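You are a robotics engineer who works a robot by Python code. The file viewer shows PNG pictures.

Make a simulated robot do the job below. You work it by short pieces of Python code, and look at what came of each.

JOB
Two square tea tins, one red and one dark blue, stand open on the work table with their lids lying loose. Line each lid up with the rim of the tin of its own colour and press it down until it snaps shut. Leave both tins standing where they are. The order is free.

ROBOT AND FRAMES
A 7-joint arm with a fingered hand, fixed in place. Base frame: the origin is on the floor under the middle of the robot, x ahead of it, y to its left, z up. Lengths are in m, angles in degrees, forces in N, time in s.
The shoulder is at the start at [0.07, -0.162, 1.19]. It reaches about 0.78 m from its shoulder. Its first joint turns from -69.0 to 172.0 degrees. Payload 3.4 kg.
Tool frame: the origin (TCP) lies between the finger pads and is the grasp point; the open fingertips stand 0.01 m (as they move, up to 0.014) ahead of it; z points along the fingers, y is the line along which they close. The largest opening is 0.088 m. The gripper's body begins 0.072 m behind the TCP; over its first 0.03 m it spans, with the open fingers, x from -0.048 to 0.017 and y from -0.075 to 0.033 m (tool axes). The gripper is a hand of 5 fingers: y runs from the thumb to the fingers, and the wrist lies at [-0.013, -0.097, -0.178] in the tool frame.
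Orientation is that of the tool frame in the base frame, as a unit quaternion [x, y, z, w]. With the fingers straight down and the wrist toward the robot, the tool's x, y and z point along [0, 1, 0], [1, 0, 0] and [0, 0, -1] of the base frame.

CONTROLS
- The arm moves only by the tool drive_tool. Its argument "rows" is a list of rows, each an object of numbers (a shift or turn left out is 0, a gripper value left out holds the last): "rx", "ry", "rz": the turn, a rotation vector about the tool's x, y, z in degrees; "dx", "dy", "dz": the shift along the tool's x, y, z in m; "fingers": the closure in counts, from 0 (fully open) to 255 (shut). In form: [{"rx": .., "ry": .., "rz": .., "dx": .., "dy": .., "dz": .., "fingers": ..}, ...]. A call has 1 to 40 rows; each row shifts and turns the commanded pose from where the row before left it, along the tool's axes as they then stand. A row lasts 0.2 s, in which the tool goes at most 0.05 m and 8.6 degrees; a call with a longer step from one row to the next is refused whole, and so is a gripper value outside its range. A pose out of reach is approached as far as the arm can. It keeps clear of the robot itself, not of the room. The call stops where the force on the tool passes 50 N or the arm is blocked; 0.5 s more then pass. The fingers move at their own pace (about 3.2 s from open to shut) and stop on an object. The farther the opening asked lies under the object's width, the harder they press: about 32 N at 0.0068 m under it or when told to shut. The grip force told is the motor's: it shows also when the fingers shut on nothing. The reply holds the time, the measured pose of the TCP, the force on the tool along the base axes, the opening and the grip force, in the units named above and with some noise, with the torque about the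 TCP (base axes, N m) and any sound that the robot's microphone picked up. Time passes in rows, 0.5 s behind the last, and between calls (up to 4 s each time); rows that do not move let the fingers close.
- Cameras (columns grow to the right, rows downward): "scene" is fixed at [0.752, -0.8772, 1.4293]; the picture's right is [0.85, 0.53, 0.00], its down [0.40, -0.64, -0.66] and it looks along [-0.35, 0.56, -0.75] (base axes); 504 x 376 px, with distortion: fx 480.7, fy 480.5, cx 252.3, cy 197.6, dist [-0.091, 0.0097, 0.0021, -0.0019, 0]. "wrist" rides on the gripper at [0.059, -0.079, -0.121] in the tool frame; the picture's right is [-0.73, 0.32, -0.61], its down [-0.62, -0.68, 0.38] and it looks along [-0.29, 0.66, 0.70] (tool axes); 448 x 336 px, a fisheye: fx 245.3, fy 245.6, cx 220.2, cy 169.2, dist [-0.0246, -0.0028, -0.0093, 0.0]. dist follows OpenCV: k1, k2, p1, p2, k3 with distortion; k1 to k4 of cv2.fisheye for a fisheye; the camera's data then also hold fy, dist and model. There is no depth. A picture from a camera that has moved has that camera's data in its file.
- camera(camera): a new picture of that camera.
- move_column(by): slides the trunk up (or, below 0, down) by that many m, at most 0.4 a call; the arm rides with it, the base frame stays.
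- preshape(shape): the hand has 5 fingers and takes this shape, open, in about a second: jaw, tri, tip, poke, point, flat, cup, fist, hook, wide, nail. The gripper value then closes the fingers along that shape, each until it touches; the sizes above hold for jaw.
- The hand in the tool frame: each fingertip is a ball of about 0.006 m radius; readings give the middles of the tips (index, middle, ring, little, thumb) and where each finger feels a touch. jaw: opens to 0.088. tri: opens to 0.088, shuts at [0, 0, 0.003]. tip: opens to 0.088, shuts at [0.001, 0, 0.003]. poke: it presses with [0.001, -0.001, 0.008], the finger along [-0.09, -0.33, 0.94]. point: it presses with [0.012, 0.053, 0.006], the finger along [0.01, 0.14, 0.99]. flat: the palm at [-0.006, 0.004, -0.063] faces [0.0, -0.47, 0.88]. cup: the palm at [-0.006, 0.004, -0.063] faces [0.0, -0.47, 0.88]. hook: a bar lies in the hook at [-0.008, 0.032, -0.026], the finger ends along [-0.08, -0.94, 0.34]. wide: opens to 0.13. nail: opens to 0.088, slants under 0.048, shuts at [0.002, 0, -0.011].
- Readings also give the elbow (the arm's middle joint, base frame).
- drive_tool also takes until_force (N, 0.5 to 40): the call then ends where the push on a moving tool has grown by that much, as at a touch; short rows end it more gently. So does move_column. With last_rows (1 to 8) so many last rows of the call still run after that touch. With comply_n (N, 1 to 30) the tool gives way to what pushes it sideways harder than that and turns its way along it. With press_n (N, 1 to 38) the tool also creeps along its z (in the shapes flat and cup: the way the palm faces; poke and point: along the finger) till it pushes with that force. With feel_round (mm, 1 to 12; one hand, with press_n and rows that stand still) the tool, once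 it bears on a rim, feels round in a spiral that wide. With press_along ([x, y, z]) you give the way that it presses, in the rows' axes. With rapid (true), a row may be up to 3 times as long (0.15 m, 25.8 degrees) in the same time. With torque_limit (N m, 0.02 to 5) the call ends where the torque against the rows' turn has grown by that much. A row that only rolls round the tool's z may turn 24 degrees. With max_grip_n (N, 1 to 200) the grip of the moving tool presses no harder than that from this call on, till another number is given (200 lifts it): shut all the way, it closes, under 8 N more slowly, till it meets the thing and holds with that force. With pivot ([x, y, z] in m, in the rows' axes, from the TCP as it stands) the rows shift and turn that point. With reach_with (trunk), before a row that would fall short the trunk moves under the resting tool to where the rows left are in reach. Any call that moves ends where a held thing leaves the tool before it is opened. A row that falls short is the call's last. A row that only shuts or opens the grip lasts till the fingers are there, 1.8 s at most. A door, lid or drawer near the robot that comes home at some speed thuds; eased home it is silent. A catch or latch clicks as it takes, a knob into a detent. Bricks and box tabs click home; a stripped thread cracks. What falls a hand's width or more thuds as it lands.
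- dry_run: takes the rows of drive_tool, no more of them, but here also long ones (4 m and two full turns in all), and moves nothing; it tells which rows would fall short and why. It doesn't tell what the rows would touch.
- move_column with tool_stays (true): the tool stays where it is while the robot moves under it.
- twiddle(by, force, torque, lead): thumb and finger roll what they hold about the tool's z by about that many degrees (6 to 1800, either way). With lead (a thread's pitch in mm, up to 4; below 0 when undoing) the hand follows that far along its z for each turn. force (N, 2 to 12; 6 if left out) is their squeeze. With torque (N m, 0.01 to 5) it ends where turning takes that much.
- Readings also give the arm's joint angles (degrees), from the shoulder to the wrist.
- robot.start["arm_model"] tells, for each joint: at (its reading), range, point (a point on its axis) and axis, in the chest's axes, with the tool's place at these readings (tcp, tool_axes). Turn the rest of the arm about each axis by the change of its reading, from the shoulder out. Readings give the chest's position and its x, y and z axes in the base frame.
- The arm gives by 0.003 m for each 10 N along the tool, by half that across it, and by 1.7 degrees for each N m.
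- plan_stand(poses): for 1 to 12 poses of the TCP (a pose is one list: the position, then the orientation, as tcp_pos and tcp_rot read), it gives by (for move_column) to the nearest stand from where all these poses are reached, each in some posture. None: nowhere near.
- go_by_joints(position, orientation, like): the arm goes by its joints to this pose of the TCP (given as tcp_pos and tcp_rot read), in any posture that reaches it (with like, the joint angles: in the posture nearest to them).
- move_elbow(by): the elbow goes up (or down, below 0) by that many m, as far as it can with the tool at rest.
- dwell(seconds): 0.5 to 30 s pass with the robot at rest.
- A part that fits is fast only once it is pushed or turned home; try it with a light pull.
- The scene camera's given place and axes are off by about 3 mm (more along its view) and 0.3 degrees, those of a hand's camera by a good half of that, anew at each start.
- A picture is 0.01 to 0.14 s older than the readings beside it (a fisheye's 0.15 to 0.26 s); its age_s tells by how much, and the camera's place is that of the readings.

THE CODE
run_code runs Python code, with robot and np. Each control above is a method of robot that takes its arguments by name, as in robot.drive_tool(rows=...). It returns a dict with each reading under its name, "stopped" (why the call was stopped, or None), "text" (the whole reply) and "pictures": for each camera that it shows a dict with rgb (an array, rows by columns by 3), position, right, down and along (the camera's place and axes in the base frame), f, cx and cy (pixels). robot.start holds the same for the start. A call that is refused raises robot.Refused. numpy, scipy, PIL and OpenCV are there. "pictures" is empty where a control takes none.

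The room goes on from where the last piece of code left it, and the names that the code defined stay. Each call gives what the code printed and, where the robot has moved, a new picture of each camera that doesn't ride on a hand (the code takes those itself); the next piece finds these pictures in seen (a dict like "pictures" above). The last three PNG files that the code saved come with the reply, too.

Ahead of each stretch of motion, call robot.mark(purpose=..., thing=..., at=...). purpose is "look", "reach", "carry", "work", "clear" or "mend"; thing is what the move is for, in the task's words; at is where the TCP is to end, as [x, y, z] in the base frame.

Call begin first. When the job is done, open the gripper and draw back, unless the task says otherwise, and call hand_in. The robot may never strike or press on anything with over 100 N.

Request:
begin()

```text
The code runs in /workdir/runs/start0.
time_s: 0.0
tcp_pos: [0.2291, -0.3238, 0.8641]
tcp_rot: [0.706, 0.708, 0.001, -0.001]
ft_force: [1.0, 0.6, -0.1]
wrist_torque: [0.0, 0.0, -0.01]
opening: 0.0876
finger_force: 0.0
shape: jaw
fingertips: [[0.0042, 0.0491, 0.002], [-0.0087, 0.0501, 0.0025], [-0.0232, 0.0497, 0.0007], [-0.0357, 0.0479, -0.0161], [0.0001, -0.0494, 0.0007]]
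joint angles: [-66.0, 41.1, 38.7, 144.0, 40.0, -50.3, 19.1]
elbow: [-0.1225, -0.3775, 1.0804]
trunk travel left (down, up): [-0.676, 0.264]
chest position: [-0.0013, -0.0028, 1.1903]
chest axes: [[1.0, 0.0002, 0.0009], [-0.0002, 1.0, 0.0021], [-0.0009, -0.0021, 1.0]]
at 0 s; pictures: scene
```

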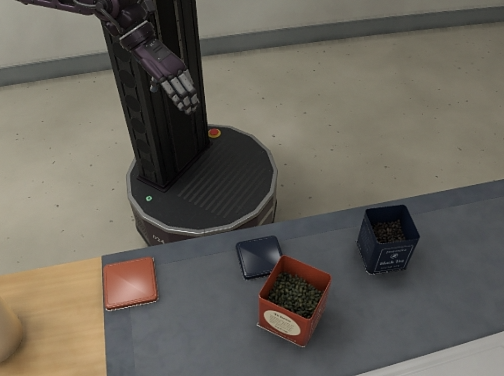

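```python
from PIL import Image
import cv2, json
print({k:(v if k!='pictures' else None) for k,v in robot.start.items()})
r=robot.camera(camera='scene'); s=r['pictures']['scene']
print({k:v for k,v in s.items() if k!='rgb'})
r=robot.camera(camera='wrist'); w=r['pictures']['wrist']
print({k:v for k,v in w.items() if k!='rgb'})
Image.fromarray(s['rgb']).resize((1512,1128),Image.BICUBIC).save('s.png')
Image.fromarray(w['rgb']).resize((1344,1008),Image.BICUBIC).save('w.png')
```

```text
{'stopped': None, 'text': 'time_s: 0.0\ntcp_pos: [0.2291, -0.3238, 0.8641]\ntcp_rot: [0.706, 0.708, 0.001, -0.001]\nft_force: [1.0, 0.6, -0.1]\nwrist_torque: [0.0, 0.0, -0.01]\nopening: 0.0876\nfinger_force: 0.0\nshape: jaw\nfingertips: [[0.0042, 0.0491, 0.002], [-0.0087, 0.0501, 0.0025], [-0.0232, 0.0497, 0.0007], [-0.0357, 0.0479, -0.0161], [0.0001, -0.0494, 0.0007]]\njoint angles: [-66.0, 41.1, 38.7, 144.0, 40.0, -50.3, 19.1]\nelbow: [-0.1225, -0.3775, 1.0804]\ntrunk travel left (down, up): [-0.676, 0.264]\nchest position: [-0.0013, -0.0028, 1.1903]\nchest axes: [[1.0, 0.0002, 0.0009], [-0.0002, 1.0, 0.0021], [-0.0009, -0.0021, 1.0]]', 'time_s': 0.0, 'tcp_pos': [0.2291, -0.3238, 0.8641], 'tcp_rot': [0.706, 0.708, 0.001, -0.001], 'ft_force': [1.0, 0.6, -0.1], 'wrist_torque': [0.0, 0.0, -0.01], 'opening': 0.0876, 'finger_force': 0.0, 'shape': 'jaw', 'fingertips': [[0.0042, 0.0491, 0.002], [-0.0087, 0.0501, 0.0025], [-0.0232, 0.0497, 0.0007], [-0.0357, 0.0479, -0.0161], [0.0001, -0.0494, 0.0007]], 'joint angles': [-66.0, 41.1, 38.7, 144.0, 40.0, -50.3, 19.1], 'elbow': [-0.1225, -0.3775, 1.0804], 'trunk travel left (down, up)': [-0.676, 0.264], 'chest position': [-0.0013, -0.0028, 1.1903], 'chest axes': [[1.0, 0.0002, 0.0009], [-0.0002, 1.0, 0.0021], [-0.0009, -0.0021, 1.0]], 'pictures': None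, 'arm_model': {'at': [-66.04, 41.1, 38.7, 144.03, 39.97, -50.31, 19.13], 'range': [[-66.0, 170.0], [-23.0, 147.0], [-147.0, 147.0], [2.0, 144.0], [-164.0, 164.0], [-81.0, 81.0], [-172.0, 172.0]], 'point': [[0.0711, -0.0926, 0.0001], [0.0711, -0.1592, 0.0003], [0.0073, -0.2202, -0.0279], [-0.122, -0.3759, -0.1092], [-0.037, -0.3766, -0.1331], [0.1341, -0.3313, -0.1464], [0.1671, -0.3313, -0.1903]], 'axis': [[0.0, -1.0, 0.0021], [-0.4052, 0.0019, 0.9142], [-0.6889, -0.658, -0.304], [0.2156, -0.5864, 0.7808], [0.964, 0.2552, -0.0746], [0.2652, -0.9433, 0.1998], [0.6007, -0.0005, -0.7995]], 'slides': [False, False, False, False, False, False, False], 'tcp': [0.2307, -0.3189, -0.3244], 'tool_axes': [[-0.0033, 1.0, -0.0031], [1.0, 0.0033, -0.0014], [-0.0014, -0.0031, -1.0]]}}
{'position': array([ 0.752 , -0.8772,  1.4293]), 'right': array([0.8467, 0.5321, 0.    ]), 'down': array([ 0.4009, -0.638 , -0.6574]), 'along': array([-0.3498,  0.5566, -0.7535]), 'f': 480.7, 'cx': 252.3, 'cy': 197.6, 'fy': 480.5, 'dist': array([-0.091 ,  0.0097,  0.0021, -0.0019,  0.    ]), 'model': 'radial', 'age_s': 0.118}
{'position': array([ 0.1494, -0.2628,  0.9859]), 'right': array([ 0.3243, -0.7259,  0.6066]), 'down': array([-0.6792, -0.625 , -0.3848]), 'along': array([ 0.6584, -0.2873, -0.6957]), 'f': 245.3, 'cx': 220.2, 'cy': 169.2, 'fy': 245.6, 'dist': array([-0.0246, -0.0028, -0.0093,  0.    ]), 'model': 'fisheye', 'age_s': 0.209}
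at 0 s; pictures: s.png, w.png
```

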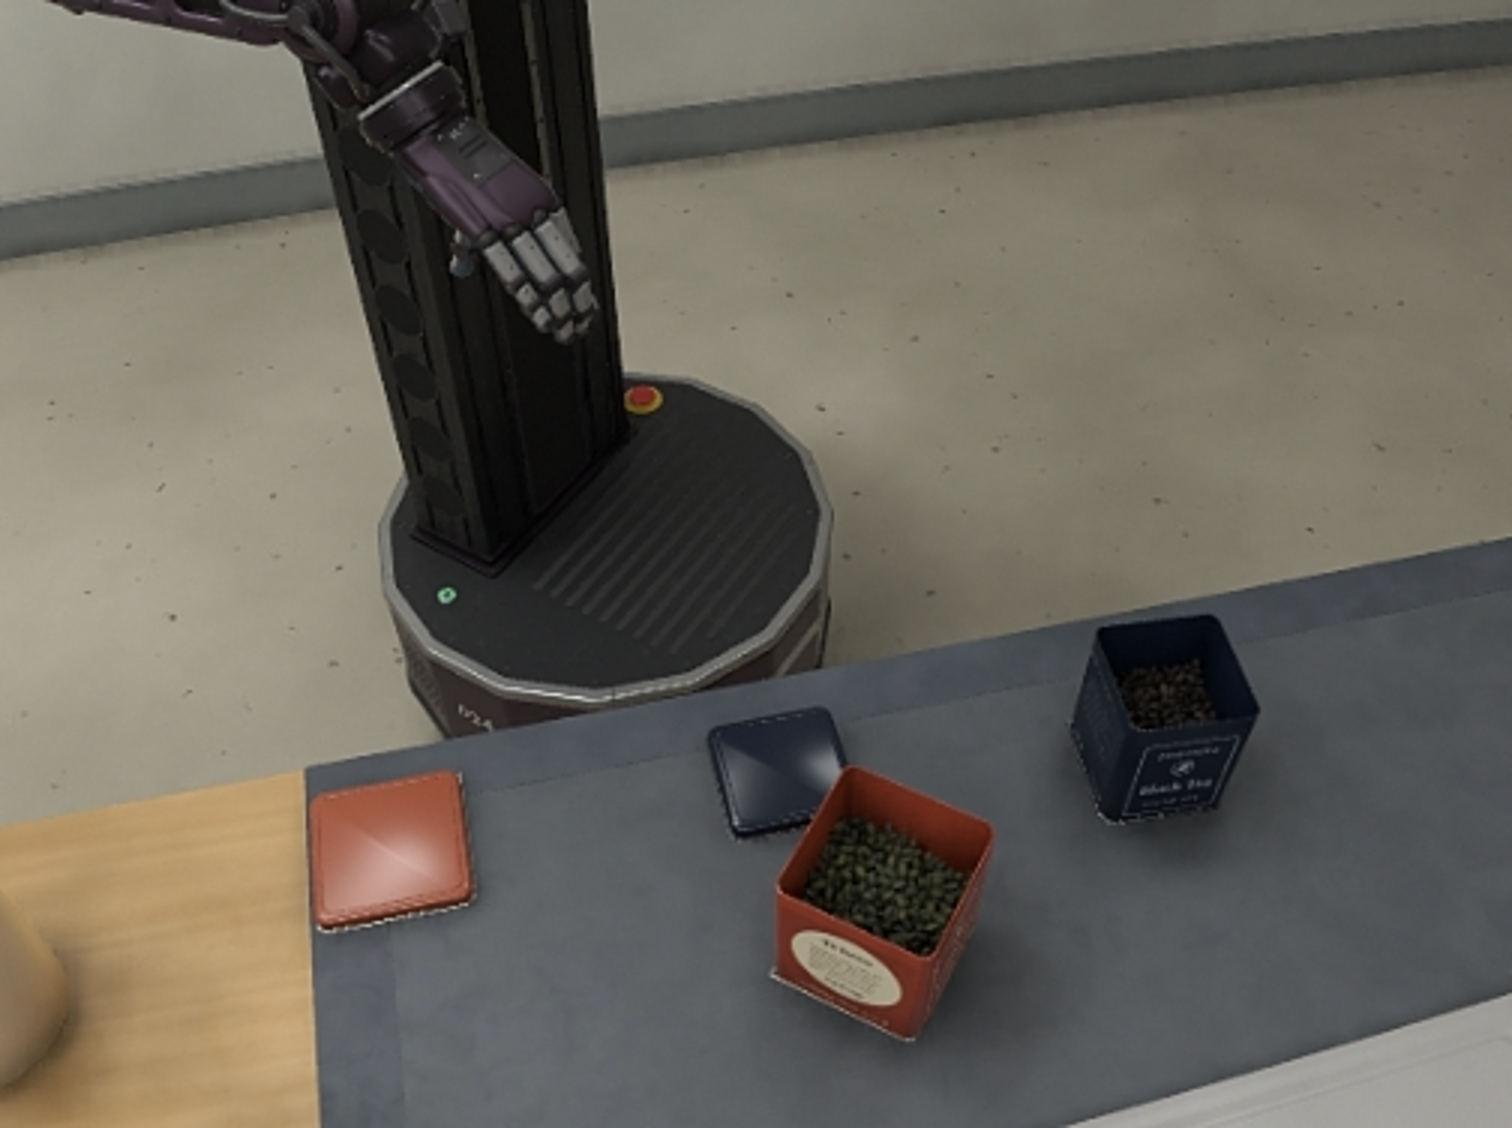

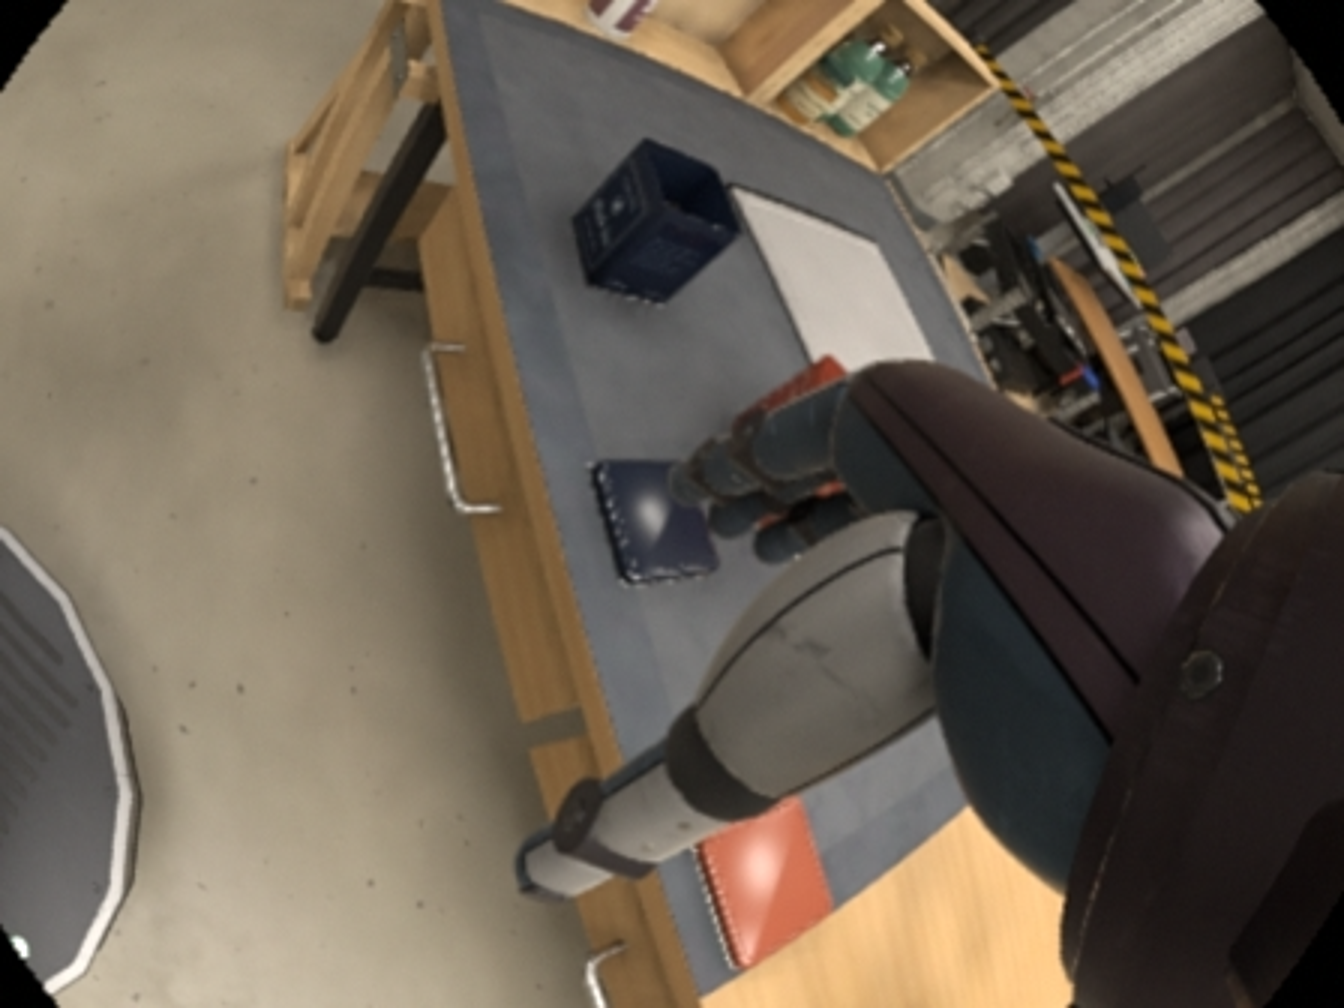

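```python
from scipy.spatial.transform import Rotation as Rot
from scipy.optimize import least_squares
def grab(cam,n=6):
    ps=[robot.camera(camera=cam)['pictures'][cam] for i in range(n)]
    p=dict(ps[-1]); p['rgb']=np.mean([q['rgb'].astype(float) for q in ps],0)
    for k in ['position','right','down','along']: p[k]=np.mean([q[k] for q in ps],0)
    return p
def Kmat(c): return np.array([[c['f'],0,c['cx']],[0,c['fy'],c['cy']],[0,0,1.]])
def Rc(c):
    R=np.array([c['right'],c['down'],c['along']],float)
    U,S,V=np.linalg.svd(R); return U@V
def proj(c,P):
    P=np.atleast_2d(np.asarray(P,float)); Q=(P-c['position'])@Rc(c).T
    d=np.asarray(c['dist'])
    if c['model']=='fisheye':
        r=np.hypot(Q[:,0],Q[:,1]); th=np.arctan2(r,Q[:,2])
        td=th*(1+d[0]*th**2+d[1]*th**4+d[2]*th**6+d[3]*th**8)
        x=Q[:,0]/r*td; y=Q[:,1]/r*td
    else:
        a=Q[:,0]/Q[:,2]; b=Q[:,1]/Q[:,2]; r2=a*a+b*b
        k=1+d[0]*r2+d[1]*r2**2+d[4]*r2**3
        x=a*k+2*d[2]*a*b+d[3]*(r2+2*a*a); y=b*k+d[2]*(r2+2*b*b)+2*d[3]*a*b
    return np.stack([c['f']*x+c['cx'],c['fy']*y+c['cy']],1)
def ray(c,u,v):
    p=np.array([[[u,v]]],float)
    if c['model']=='fisheye': q=cv2.fisheye.undistortPoints(p,Kmat(c),np.asarray(c['dist'],float))[0,0]
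    else: q=cv2.undistortPoints(p,Kmat(c),np.asarray(c['dist'],float))[0,0]
    d=Rc(c).T@np.array([q[0],q[1],1]); return d/np.linalg.norm(d)
def onz(c,u,v,z):
    d=ray(c,u,v); return c['position']+d*(z-c['position'][2])/d[2]
def tri(obs):
    A=np.zeros((3,3));b=np.zeros(3)
    for c,u,v in obs:
        d=ray(c,u,v);M=np.eye(3)-np.outer(d,d);A+=M;b+=M@c['position']
    P=np.linalg.solve(A,b)
    return P,[np.round(proj(c,P)[0]-[u,v],1) for c,u,v in obs]
def crop(c,x0,y0,x1,y1,k=10,gamma=1.0,lines=None,grid=10):
    im=np.clip(c['rgb'],0,255)/255.
    im=(im**gamma*255).astype(np.uint8)[y0:y1,x0:x1]
    im=cv2.resize(im,None,fx=k,fy=k,interpolation=cv2.INTER_CUBIC)
    T=lambda u,v:(int(round((u-x0+.5)*k-.5)),int(round((v-y0+.5)*k-.5)))
    if grid:
        for u in range((x0//grid+1)*grid,x1,grid):
            x=T(u,0)[0]; cv2.line(im,(x,0),(x,8),(255,255,0),1); cv2.putText(im,str(u),(x-12,20),0,.4,(255,255,0),1)
        for v in range((y0//grid+1)*grid,y1,grid):
            y=T(0,v)[1]; cv2.line(im,(0,y),(8,y),(255,255,0),1); cv2.putText(im,str(v),(10,y+4),0,.4,(255,255,0),1)
        for u in range((x0//grid+1)*grid,x1,grid):
            for v in range((y0//grid+1)*grid,y1,grid): cv2.circle(im,T(u,v),1,(255,255,0),-1)
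    for L in (lines or []):
        uv=proj(c,L)
        cv2.polylines(im,[np.array([T(*p) for p in uv],np.int32)],False,(0,255,0),1,cv2.LINE_AA)
    return im
def save(im,n): Image.fromarray(im).save(n)
S0=grab('scene',10);W0=grab('wrist',10)
save(crop(S0,225,225,345,355,9,.7),'a.png')
save(crop(S0,345,195,435,285,11,.6),'b.png')
save(crop(S0,90,245,175,320,11,.8),'c.png')
```

```text
at 0 s; pictures: a.png, b.png, c.png
```

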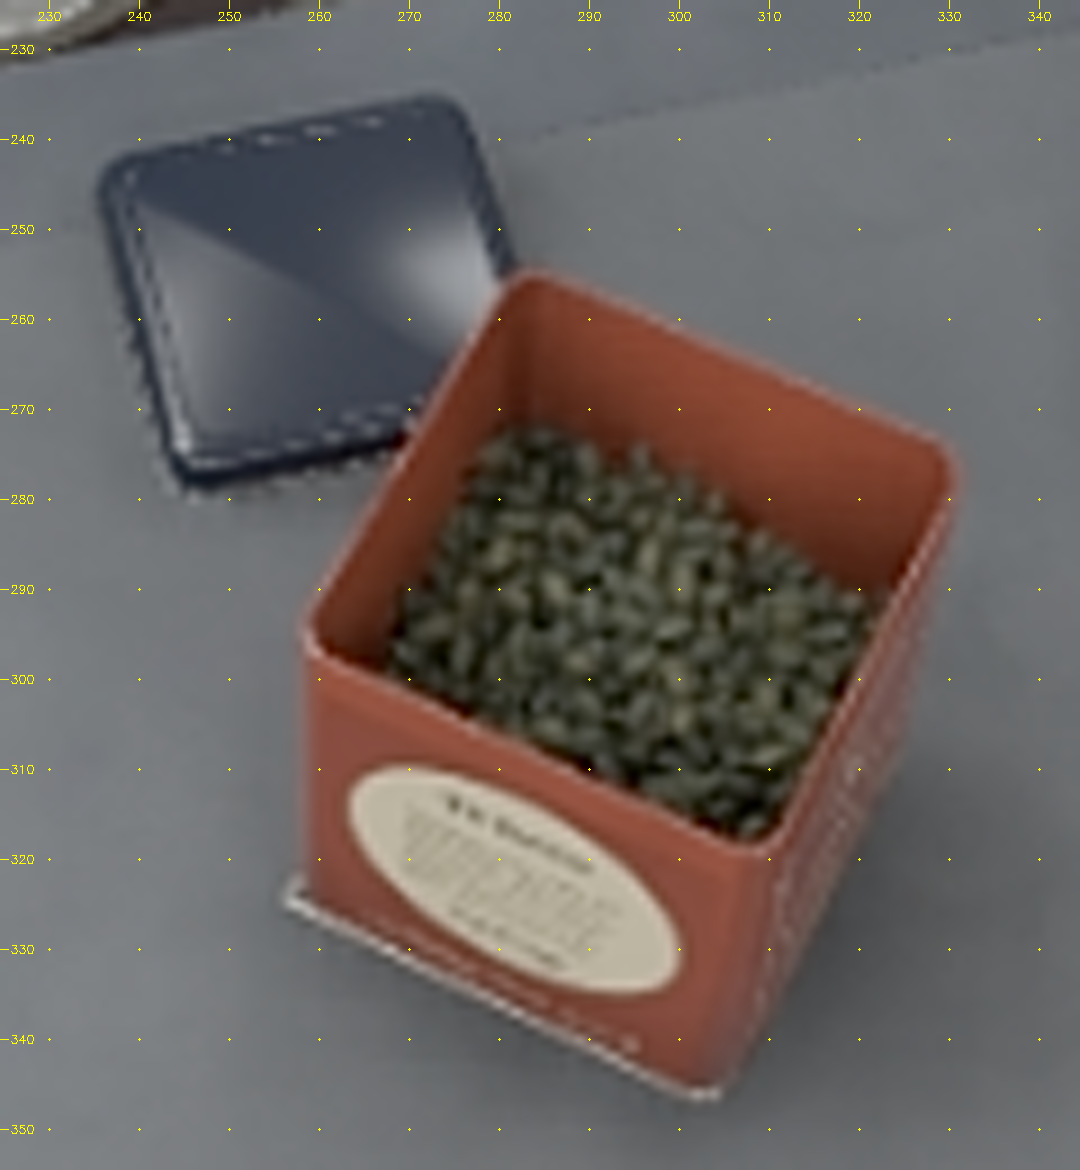

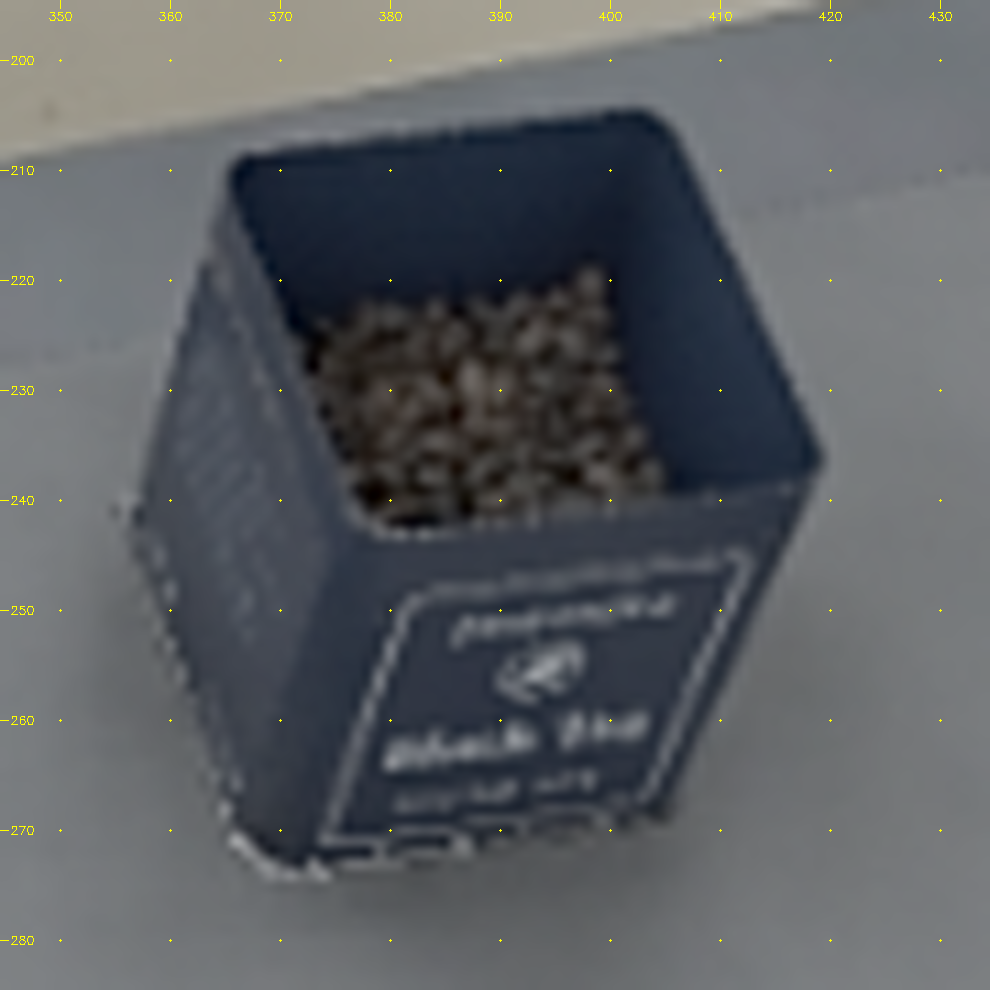

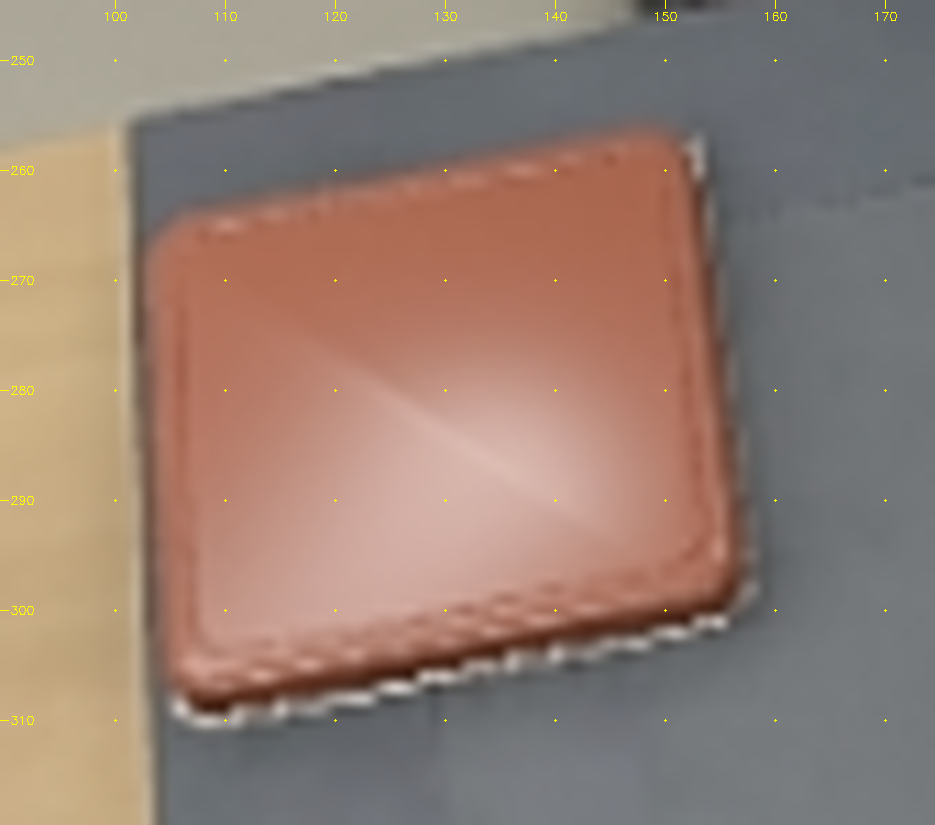

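```python
save(crop(W0,180,35,260,110,12,.6),'a.png')
save(crop(W0,185,110,295,205,10,.7),'b.png')
save(crop(W0,220,255,290,336,12,.9),'c.png')
```

```text
at 0 s; pictures: a.png, b.png, c.png
```

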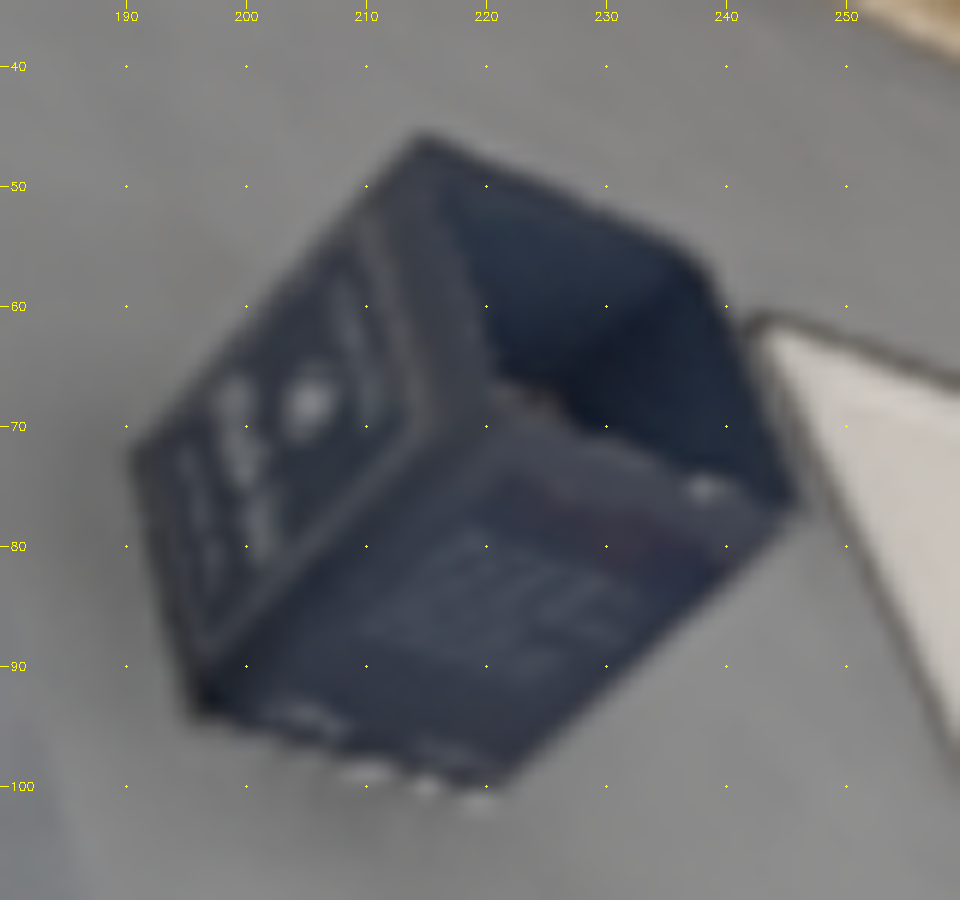

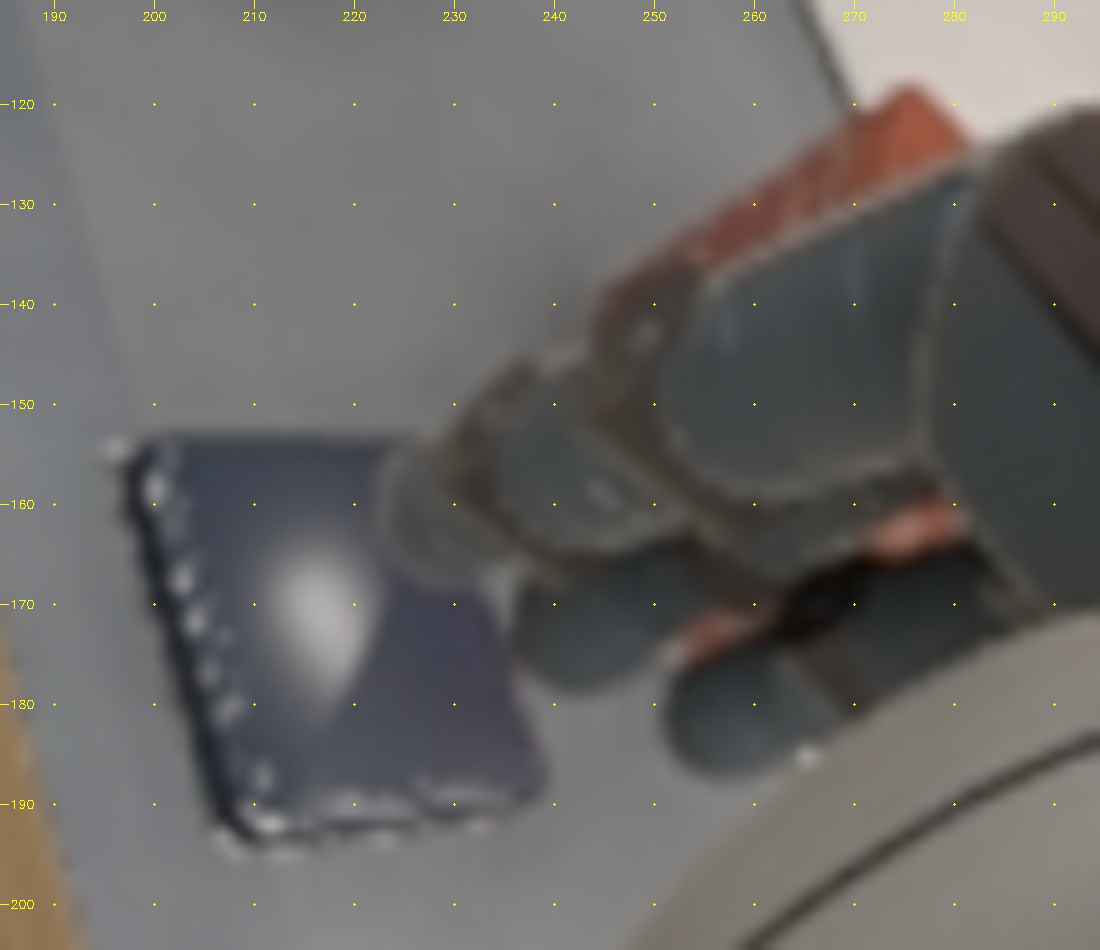

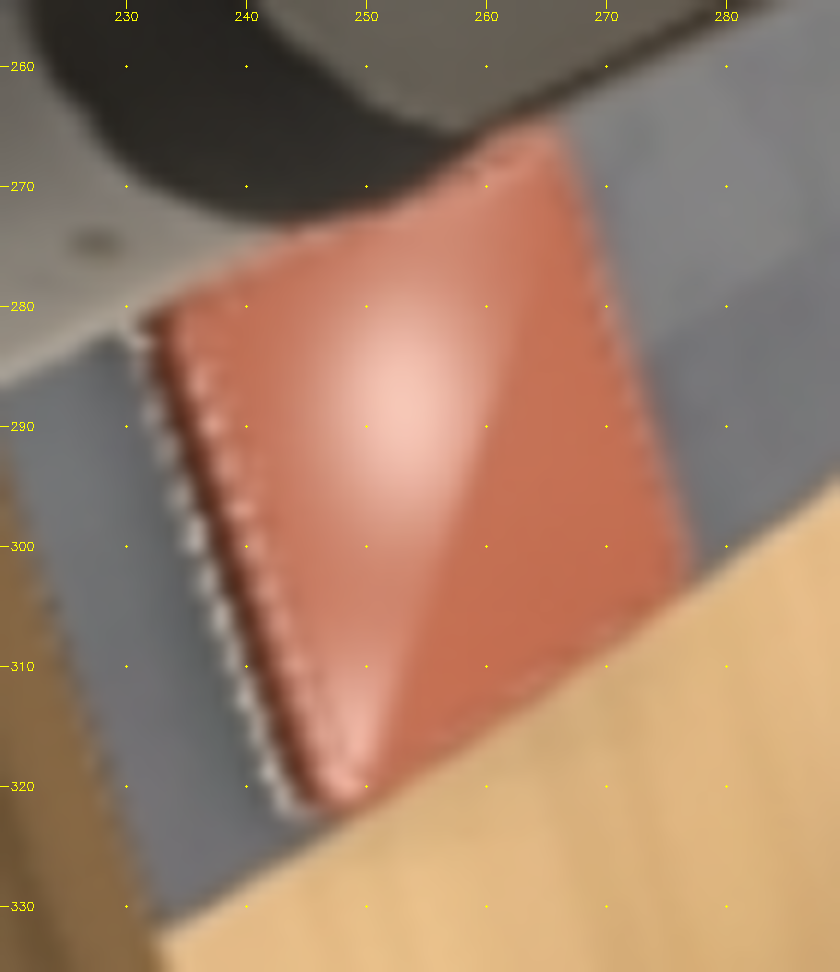

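```python
np.set_printoptions(precision=4,suppress=True,linewidth=150)
pairs={'mat corner':((101.3,255.6),(232.8,332.3)),
'redlid near-left top':((104,265),(247.5,322)),
'redlid far-left':((105.5,306),(277,302)),
'bluelid nl':((237,243),(210,191.5)),
'bluelid nr':((275,235.7),(200,153.5)),
'bluelid fl':((244.5,276),(239,189)),
'bluetin nl':((366,209.5),(221.5,67)),
'bluetin nr':((404,205),(215,46)),
'bluetin fr':((419,237.5),(238,56.5)),
'bluetin fl':((378,242.5),(245.5,77)),
'redtin':((330,275.5),(275.5,118.3)),
}
for k,(a,b) in pairs.items(): print(k,*tri([(S0,*a),(W0,*b)]))
```

```text
mat corner [ 0.2008 -0.5762  0.6219] [array([0.1, 0. ]), array([0. , 0.1])]
redlid near-left top [ 0.2291 -0.5936  0.6328] [array([0.4, 0.1]), array([0.1, 0.3])]
redlid far-left [ 0.2956 -0.659   0.6339] [array([0.7, 0.1]), array([0.2, 0.5])]
bluelid nl [ 0.4213 -0.4093  0.6332] [array([ 0., -0.]), array([0., 0.])]
bluelid nr [ 0.4779 -0.3537  0.6351] [array([-0.1,  0. ]), array([-0. , -0.1])]
bluelid fl [ 0.476  -0.467   0.6327] [array([-0.2,  0.1]), array([-0. , -0.2])]
bluetin nl [ 0.6259 -0.2694  0.7279] [array([-0.1,  0.1]), array([-0. , -0.1])]
bluetin nr [ 0.6841 -0.2222  0.7285] [array([-0.7,  0.8]), array([-0. , -0.8])]
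bluetin fr [ 0.7352 -0.28    0.7262] [array([-0.9,  0.9]), array([-0. , -0.9])]
bluetin fl [ 0.6753 -0.3274  0.7257] [array([ 0., -0.]), array([0., 0.])]
redtin [ 0.6318 -0.4387  0.728 ] [array([-0.5,  0.3]), array([-0.1, -0.4])]
at 0 s; pictures: none, as the robot has not moved
```

```python
from scipy.ndimage import map_coordinates, gaussian_filter1d
def rsq(cx,cy,yaw,w,z,r=0.007,n=6):
    h=w/2;pts=[]
    for k,(sx,sy) in enumerate([(1,1),(-1,1),(-1,-1),(1,-1)]):
        for a in np.linspace(0,90,n)+90*k:
            pts.append([sx*(h-r)+r*np.cos(np.radians(a)),sy*(h-r)+r*np.sin(np.radians(a))])
    pts.append(pts[0]);pts=np.array(pts)
    c,s=np.cos(np.radians(yaw)),np.sin(np.radians(yaw))
    return np.c_[pts@np.array([[c,s],[-s,c]])+[cx,cy],np.full(len(pts),z)]
def side(cx,cy,yaw,w,z,k,t):
    a=np.radians(yaw+90*k);n=np.array([np.cos(a),np.sin(a),0]);tt=np.array([-np.sin(a),np.cos(a),0])
    return np.array([cx,cy,z])+n*w/2+np.outer(t,tt)*w/2,n
def samp(c,uv):
    return np.stack([map_coordinates(c['rgb'][:,:,i].astype(float),[uv[...,1],uv[...,0]],order=3,mode='nearest') for i in range(3)],-1)
def edgepts(c,p0,p1,n=15,rng=2.0,chan=None,mode='grad'):
    p0=np.array(p0,float);p1=np.array(p1,float);d=(p1-p0)/np.linalg.norm(p1-p0);nn=np.array([-d[1],d[0]])
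    ss=np.arange(-rng-1,rng+1.01,.1)
    base=p0+np.outer(np.linspace(0,1,n),p1-p0)
    uv=base[:,None,:]+ss[None,:,None]*nn
    v=samp(c,uv)
    if chan is not None: v=(v@np.array(chan,float))[...,None]
    g=np.linalg.norm(gaussian_filter1d(v,4,axis=1,order=1),axis=2) if mode=='grad' else gaussian_filter1d(v,3,axis=1).sum(2)
    g[:,:10]=-1e9;g[:,-10:]=-1e9
    o=ss[g.argmax(1)]
    t=np.linspace(0,1,n)
    f=least_squares(lambda p:p[0]+p[1]*t-o,[np.median(o),0],loss='soft_l1',f_scale=.2).x
    return np.array([p0+f[0]*nn,p1+(f[0]+f[1])*nn])
def fitsq(c,segs,z,init):
    P=[np.array([onz(c,*p,z) for p in s]) for s in segs]
    def res(p):
        out=[]
        for Q in P:
            m=Q.mean(0)[:2]-p[:2]
            k=int(np.round((np.degrees(np.arctan2(m[1],m[0]))-p[2])/90))
            a=np.radians(p[2]+90*k)
            out+=list((Q[:,:2]-p[:2])@[np.cos(a),np.sin(a)]-p[3]/2)
        return np.array(out)*1000
    f=least_squares(res,init); return f.x,np.round(f.fun,2)
# red tin rim
segR=[edgepts(S0,(288,255.8),(326,272.2)),edgepts(S0,(261,289),(279,258.5),chan=[1,-.5,-.5]),
      edgepts(S0,(264,299),(303,317.5),chan=[1,1,1],rng=1.5),edgepts(S0,(312,314),(328,283.5),chan=[1,1,1],mode='ridge',rng=1.5)]
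print(segR)
print('red tin',*fitsq(S0,segR,.727,[.6,-.49,10,.09]))
segB=[edgepts(S0,(369,208.4),(400,204.7)),edgepts(S0,(407,209),(418,233)),edgepts(S0,(382,242.5),(404,240),rng=1.5),edgepts(S0,(367,215),(375.5,237),rng=1.5)]
print(segB)
print('blue tin',*fitsq(S0,segB,.727,[.68,-.275,40,.08]))
segRL=[edgepts(S0,(109,263.5),(146,256.3),chan=[1,-.5,-.5]),edgepts(S0,(103,271),(104.5,302),chan=[1,-.5,-.5],rng=1),edgepts(S0,(111,307),(152,299.3),chan=[1,1,1],rng=1),edgepts(S0,(152.7,263),(156.3,294),chan=[1,0,0],rng=1)]
print('red lid',*fitsq(S0,segRL,.634,[.3,-.59,45,.095]))
segBL=[edgepts(S0,(240,241.3),(271,235.2)),edgepts(S0,(277,239),(281.5,252)),edgepts(S0,(236,248),(242.5,273)),edgepts(S0,(249,276.7),(268,272.7),rng=1)]
print('blue lid',*fitsq(S0,segBL,.634,[.477,-.41,45,.085]))
```

```text
[array([[287.71  , 256.4721],
       [325.6963, 272.9038]]), array([[260.6224, 288.7772],
       [278.7396, 258.3463]]), array([[264.182 , 298.6163],
       [303.33  , 316.8043]]), array([[312.803 , 314.4212],
       [328.3038, 283.6594]])]
red tin [ 0.5907 -0.4854  4.0777  0.0948] [-0.67 -0.75  0.68  0.74 -0.67 -0.75  0.56  0.86]
[array([[368.9714, 208.1603],
       [399.976 , 204.499 ]]), array([[407.1565, 208.9282],
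       [418.1832, 232.916 ]]), array([[382.0055, 242.5484],
       [403.9429, 239.4971]]), array([[367. , 215. ],
       [375.5, 237. ]])]
blue tin [ 0.6802 -0.2722 40.6266  0.0817] [-0.09 -0.16  0.14  0.11  0.06 -0.32  0.09  0.17]
red lid [ 0.2955 -0.5953 45.1993  0.097 ] [ 0.32  0.93 -0.63 -0.61  0.38  0.86 -0.65 -0.59]
blue lid [ 0.4777 -0.4094 47.282   0.0855] [ 0.71 -0.67  0.37 -0.41  1.21 -1.25 -0.44  0.48]
at 0 s; pictures: none, as the robot has not moved
```

```python
RT=[.5907,-.4854,4.1,.0948];BT=[.6802,-.2722,40.6,.0817];RL=[.2955,-.5953,45.2,.097];BL=[.4777,-.4094,46.5,.0855]
L=[rsq(*RT,.727),rsq(*RT,.622),rsq(*BT,.727),rsq(*BT,.622),rsq(*RL,.634),rsq(*RL,.622),rsq(*BL,.634),rsq(*BL,.622)]
save(crop(S0,225,195,435,355,7,.7,L),'a.png')
save(crop(W0,180,35,300,336,5,.7,L),'b.png')
save(crop(S0,90,245,175,320,11,.8,L),'c.png')
def Rdown(yaw): # yaw: direction of tool y in base
    a=np.radians(yaw);y=np.array([np.cos(a),np.sin(a),0]);z=np.array([0,0,-1.]);return Rot.from_matrix(np.c_[np.cross(y,z),y,z])
for name,o,z in [('RL',RL,.63),('RT',RT,.73),('BL',BL,.63),('BT',BT,.73)]:
    for k in range(-2,2):
        yaw=o[2]+90*k
        try:
            r=robot.plan_stand(poses=[[o[0],o[1],zz,*Rdown(yaw).as_quat()] for zz in (z,z+.06)])
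            print(name,yaw,r['text'])
        except Exception as e: print(name,yaw,e)
```

```text
RL -134.8 by: -0.3
RL -44.8 by: -0.2
RL 45.2 by: -0.3
RL 135.2 by: None
RT -175.9 by: None
RT -85.9 by: None
RT 4.1 by: None
RT 94.1 by: None
BL -133.5 by: -0.3
BL -43.5 by: -0.2
BL 46.5 by: -0.3
BL 136.5 by: None
BT -139.4 by: None
BT -49.4 by: None
BT 40.6 by: None
BT 130.6 by: None
at 0 s; pictures: scene, a.png, b.png, c.png
```

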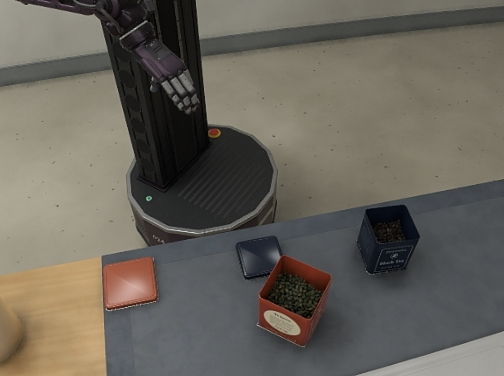

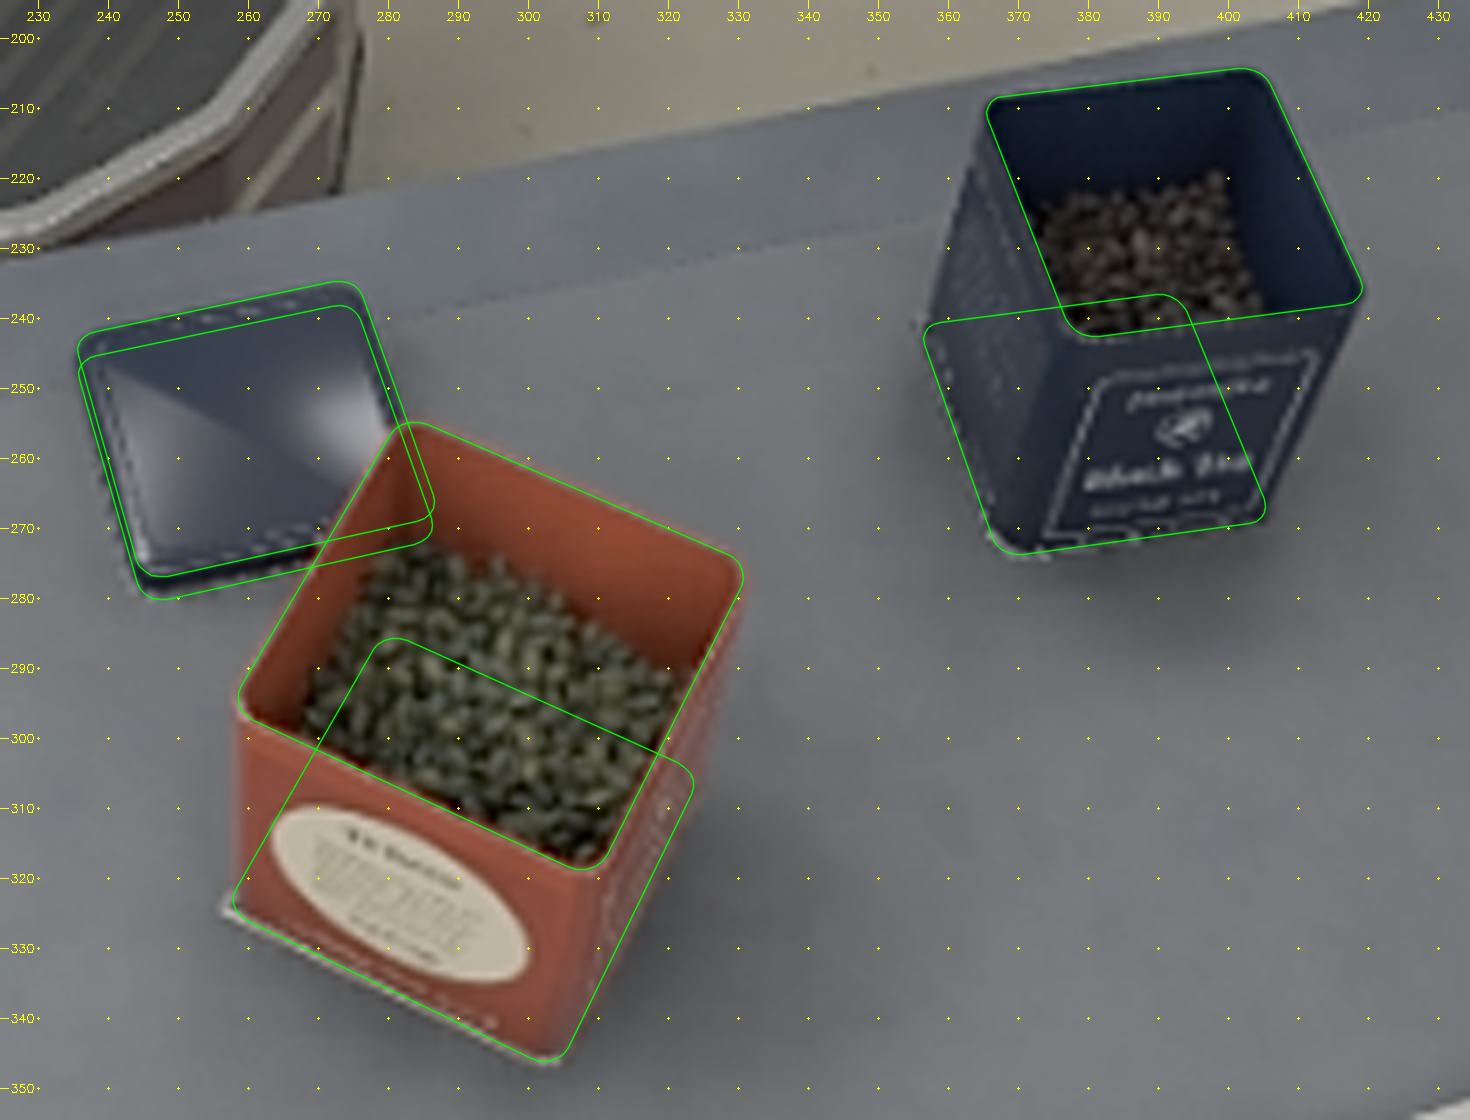

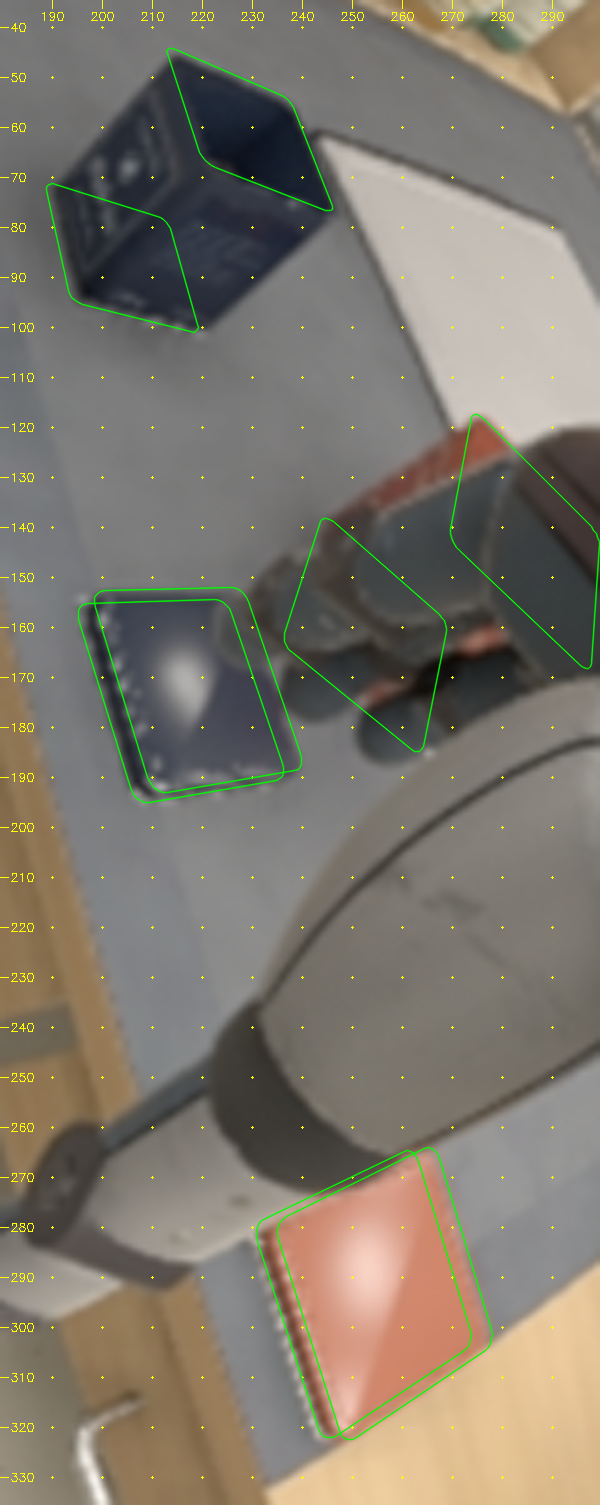

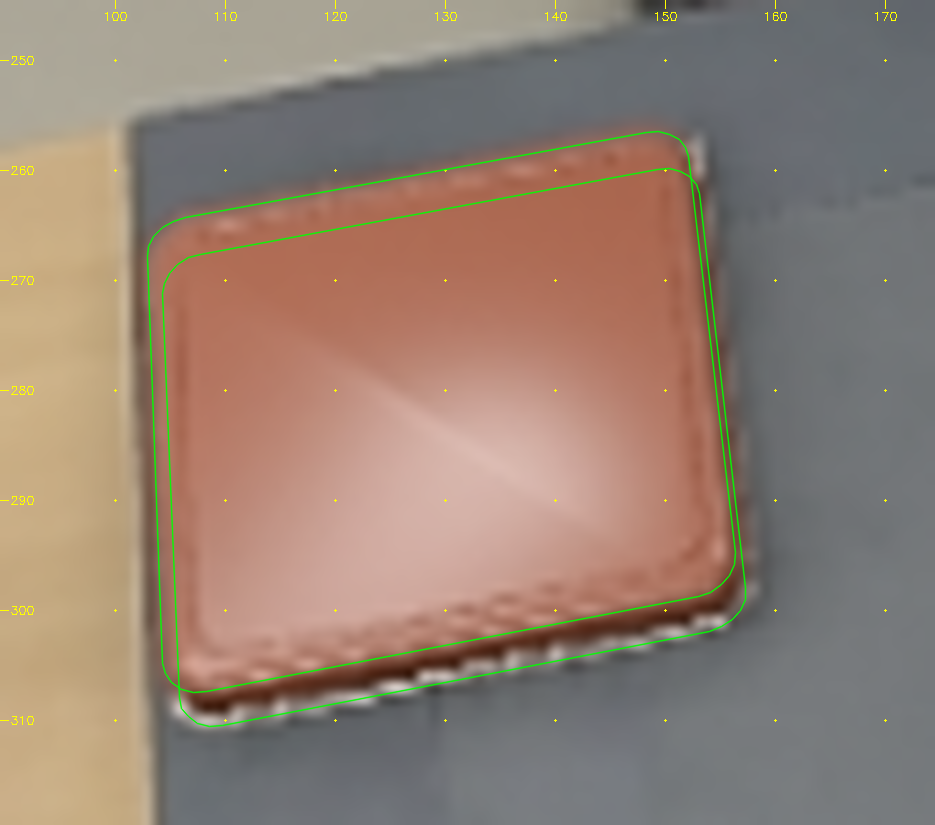

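```python
AM=robot.start['arm_model']
q0=np.array(AM['at']);PT=np.array(AM['point']);AX=np.array(AM['axis']);AX/=np.linalg.norm(AX,axis=1)[:,None];RG=np.array(AM['range'])
def fk(q,full=False):
    R=np.eye(3);t=np.zeros(3);pts=[]
    for i in range(7):
        pts.append(R@PT[i]+t)
        Ri=Rot.from_rotvec(AX[i]*np.radians(q[i]-q0[i])).as_matrix()
        t=t+R@(PT[i]-Ri@PT[i]);R=R@Ri
    p=R@np.array(AM['tcp'])+t;M=R@np.array(AM['tool_axes']).T
    return (p,M,np.array(pts)) if full else (p,M)
def ik(p,R,chz,qi=None,tries=6):
    ch=np.array([-.0013,-.0028,chz]);best=None;rs=np.random.RandomState(0)
    for k in range(tries):
        qs=np.clip(np.array(qi if qi is not None else [20,30,0,60,0,-20,0])+(rs.randn(7)*30 if k else 0),RG[:,0]+1,RG[:,1]-1)
        def res(q):
            a,M=fk(q);return np.r_[(a+ch-p)*1000,np.degrees((Rot.from_matrix(M)*R.inv()).as_rotvec())*3,(q-qs)*.002]
        f=least_squares(res,qs,bounds=(RG[:,0],RG[:,1]),max_nfev=60)
        e=np.linalg.norm(f.fun[:6])
        if best is None or e<best[0]-.05: best=(e,f.x)
        if e<.1:break
    return best
for e in [2,10,20,30,40,50,60,90]:
    q=q0.copy();q[3]=e;P=fk(q,True)[2];print(e,np.linalg.norm(P[5]-P[1]))
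for name,o,z in [('RT',RT,.73),('BT',BT,.73)]:
    for k in (-1,0):
        yaw=o[2]+90*k
        for chz in (1.0,.9,.8):
            p=np.array([o[0],o[1],z]);e,q=ik(p,Rdown(yaw),chz)
            wr=p+Rdown(yaw).apply([-.013,-.097,-.178])
            print(name,yaw,chz,round(e,1),np.round(q),np.linalg.norm(wr-[.07,-.162,chz]).round(3))
```

```text
2 0.5708601139131289
10 0.5727730133134349
20 0.571267364125538
30 0.5654444566582687
40 0.5553495615535604
50 0.5410612593711677
60 0.5226910034501113
90 0.4446835187737478
RT -85.9 1.0 0.0 [ 62.  20.  18.  37. -38. -81.  59.] 0.558
RT -85.9 0.9 0.0 [ 76.  10.  46.  44. -70. -81.  43.] 0.55
RT -85.9 0.8 0.0 [ 94.  10.  62.  35. -93. -81.  41.] 0.561
RT 4.1 1.0 0.0 [ 53.  41.  -0.  41.  45. -70. -36.] 0.554
RT 4.1 0.9 0.0 [ 64.  48. -16.  47.  53. -79. -27.] 0.546
RT 4.1 0.8 0.0 [ 88.  52. -45.  39.  68. -81. -24.] 0.557
BT -49.4 1.0 0.0 [ 59.   5.  -0.  46. -23. -79.  45.] 0.547
BT -49.4 0.9 0.0 [ 71.  -8.  31.  51. -53. -81.  27.] 0.539
BT -49.4 0.8 0.0 [ 89. -11.  50.  44. -72. -81.  22.] 0.55
BT 40.6 1.0 6.3 [ 76.  22. -42.  11.  79. -64. -63.] 0.582
BT 40.6 0.9 1.4 [ 87.  22. -42.  12.  74. -74. -58.] 0.575
BT 40.6 0.8 7.8 [ 98.  22. -52.  11.  80. -80. -53.] 0.585
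at 0 s; pictures: none, as the robot has not moved
```

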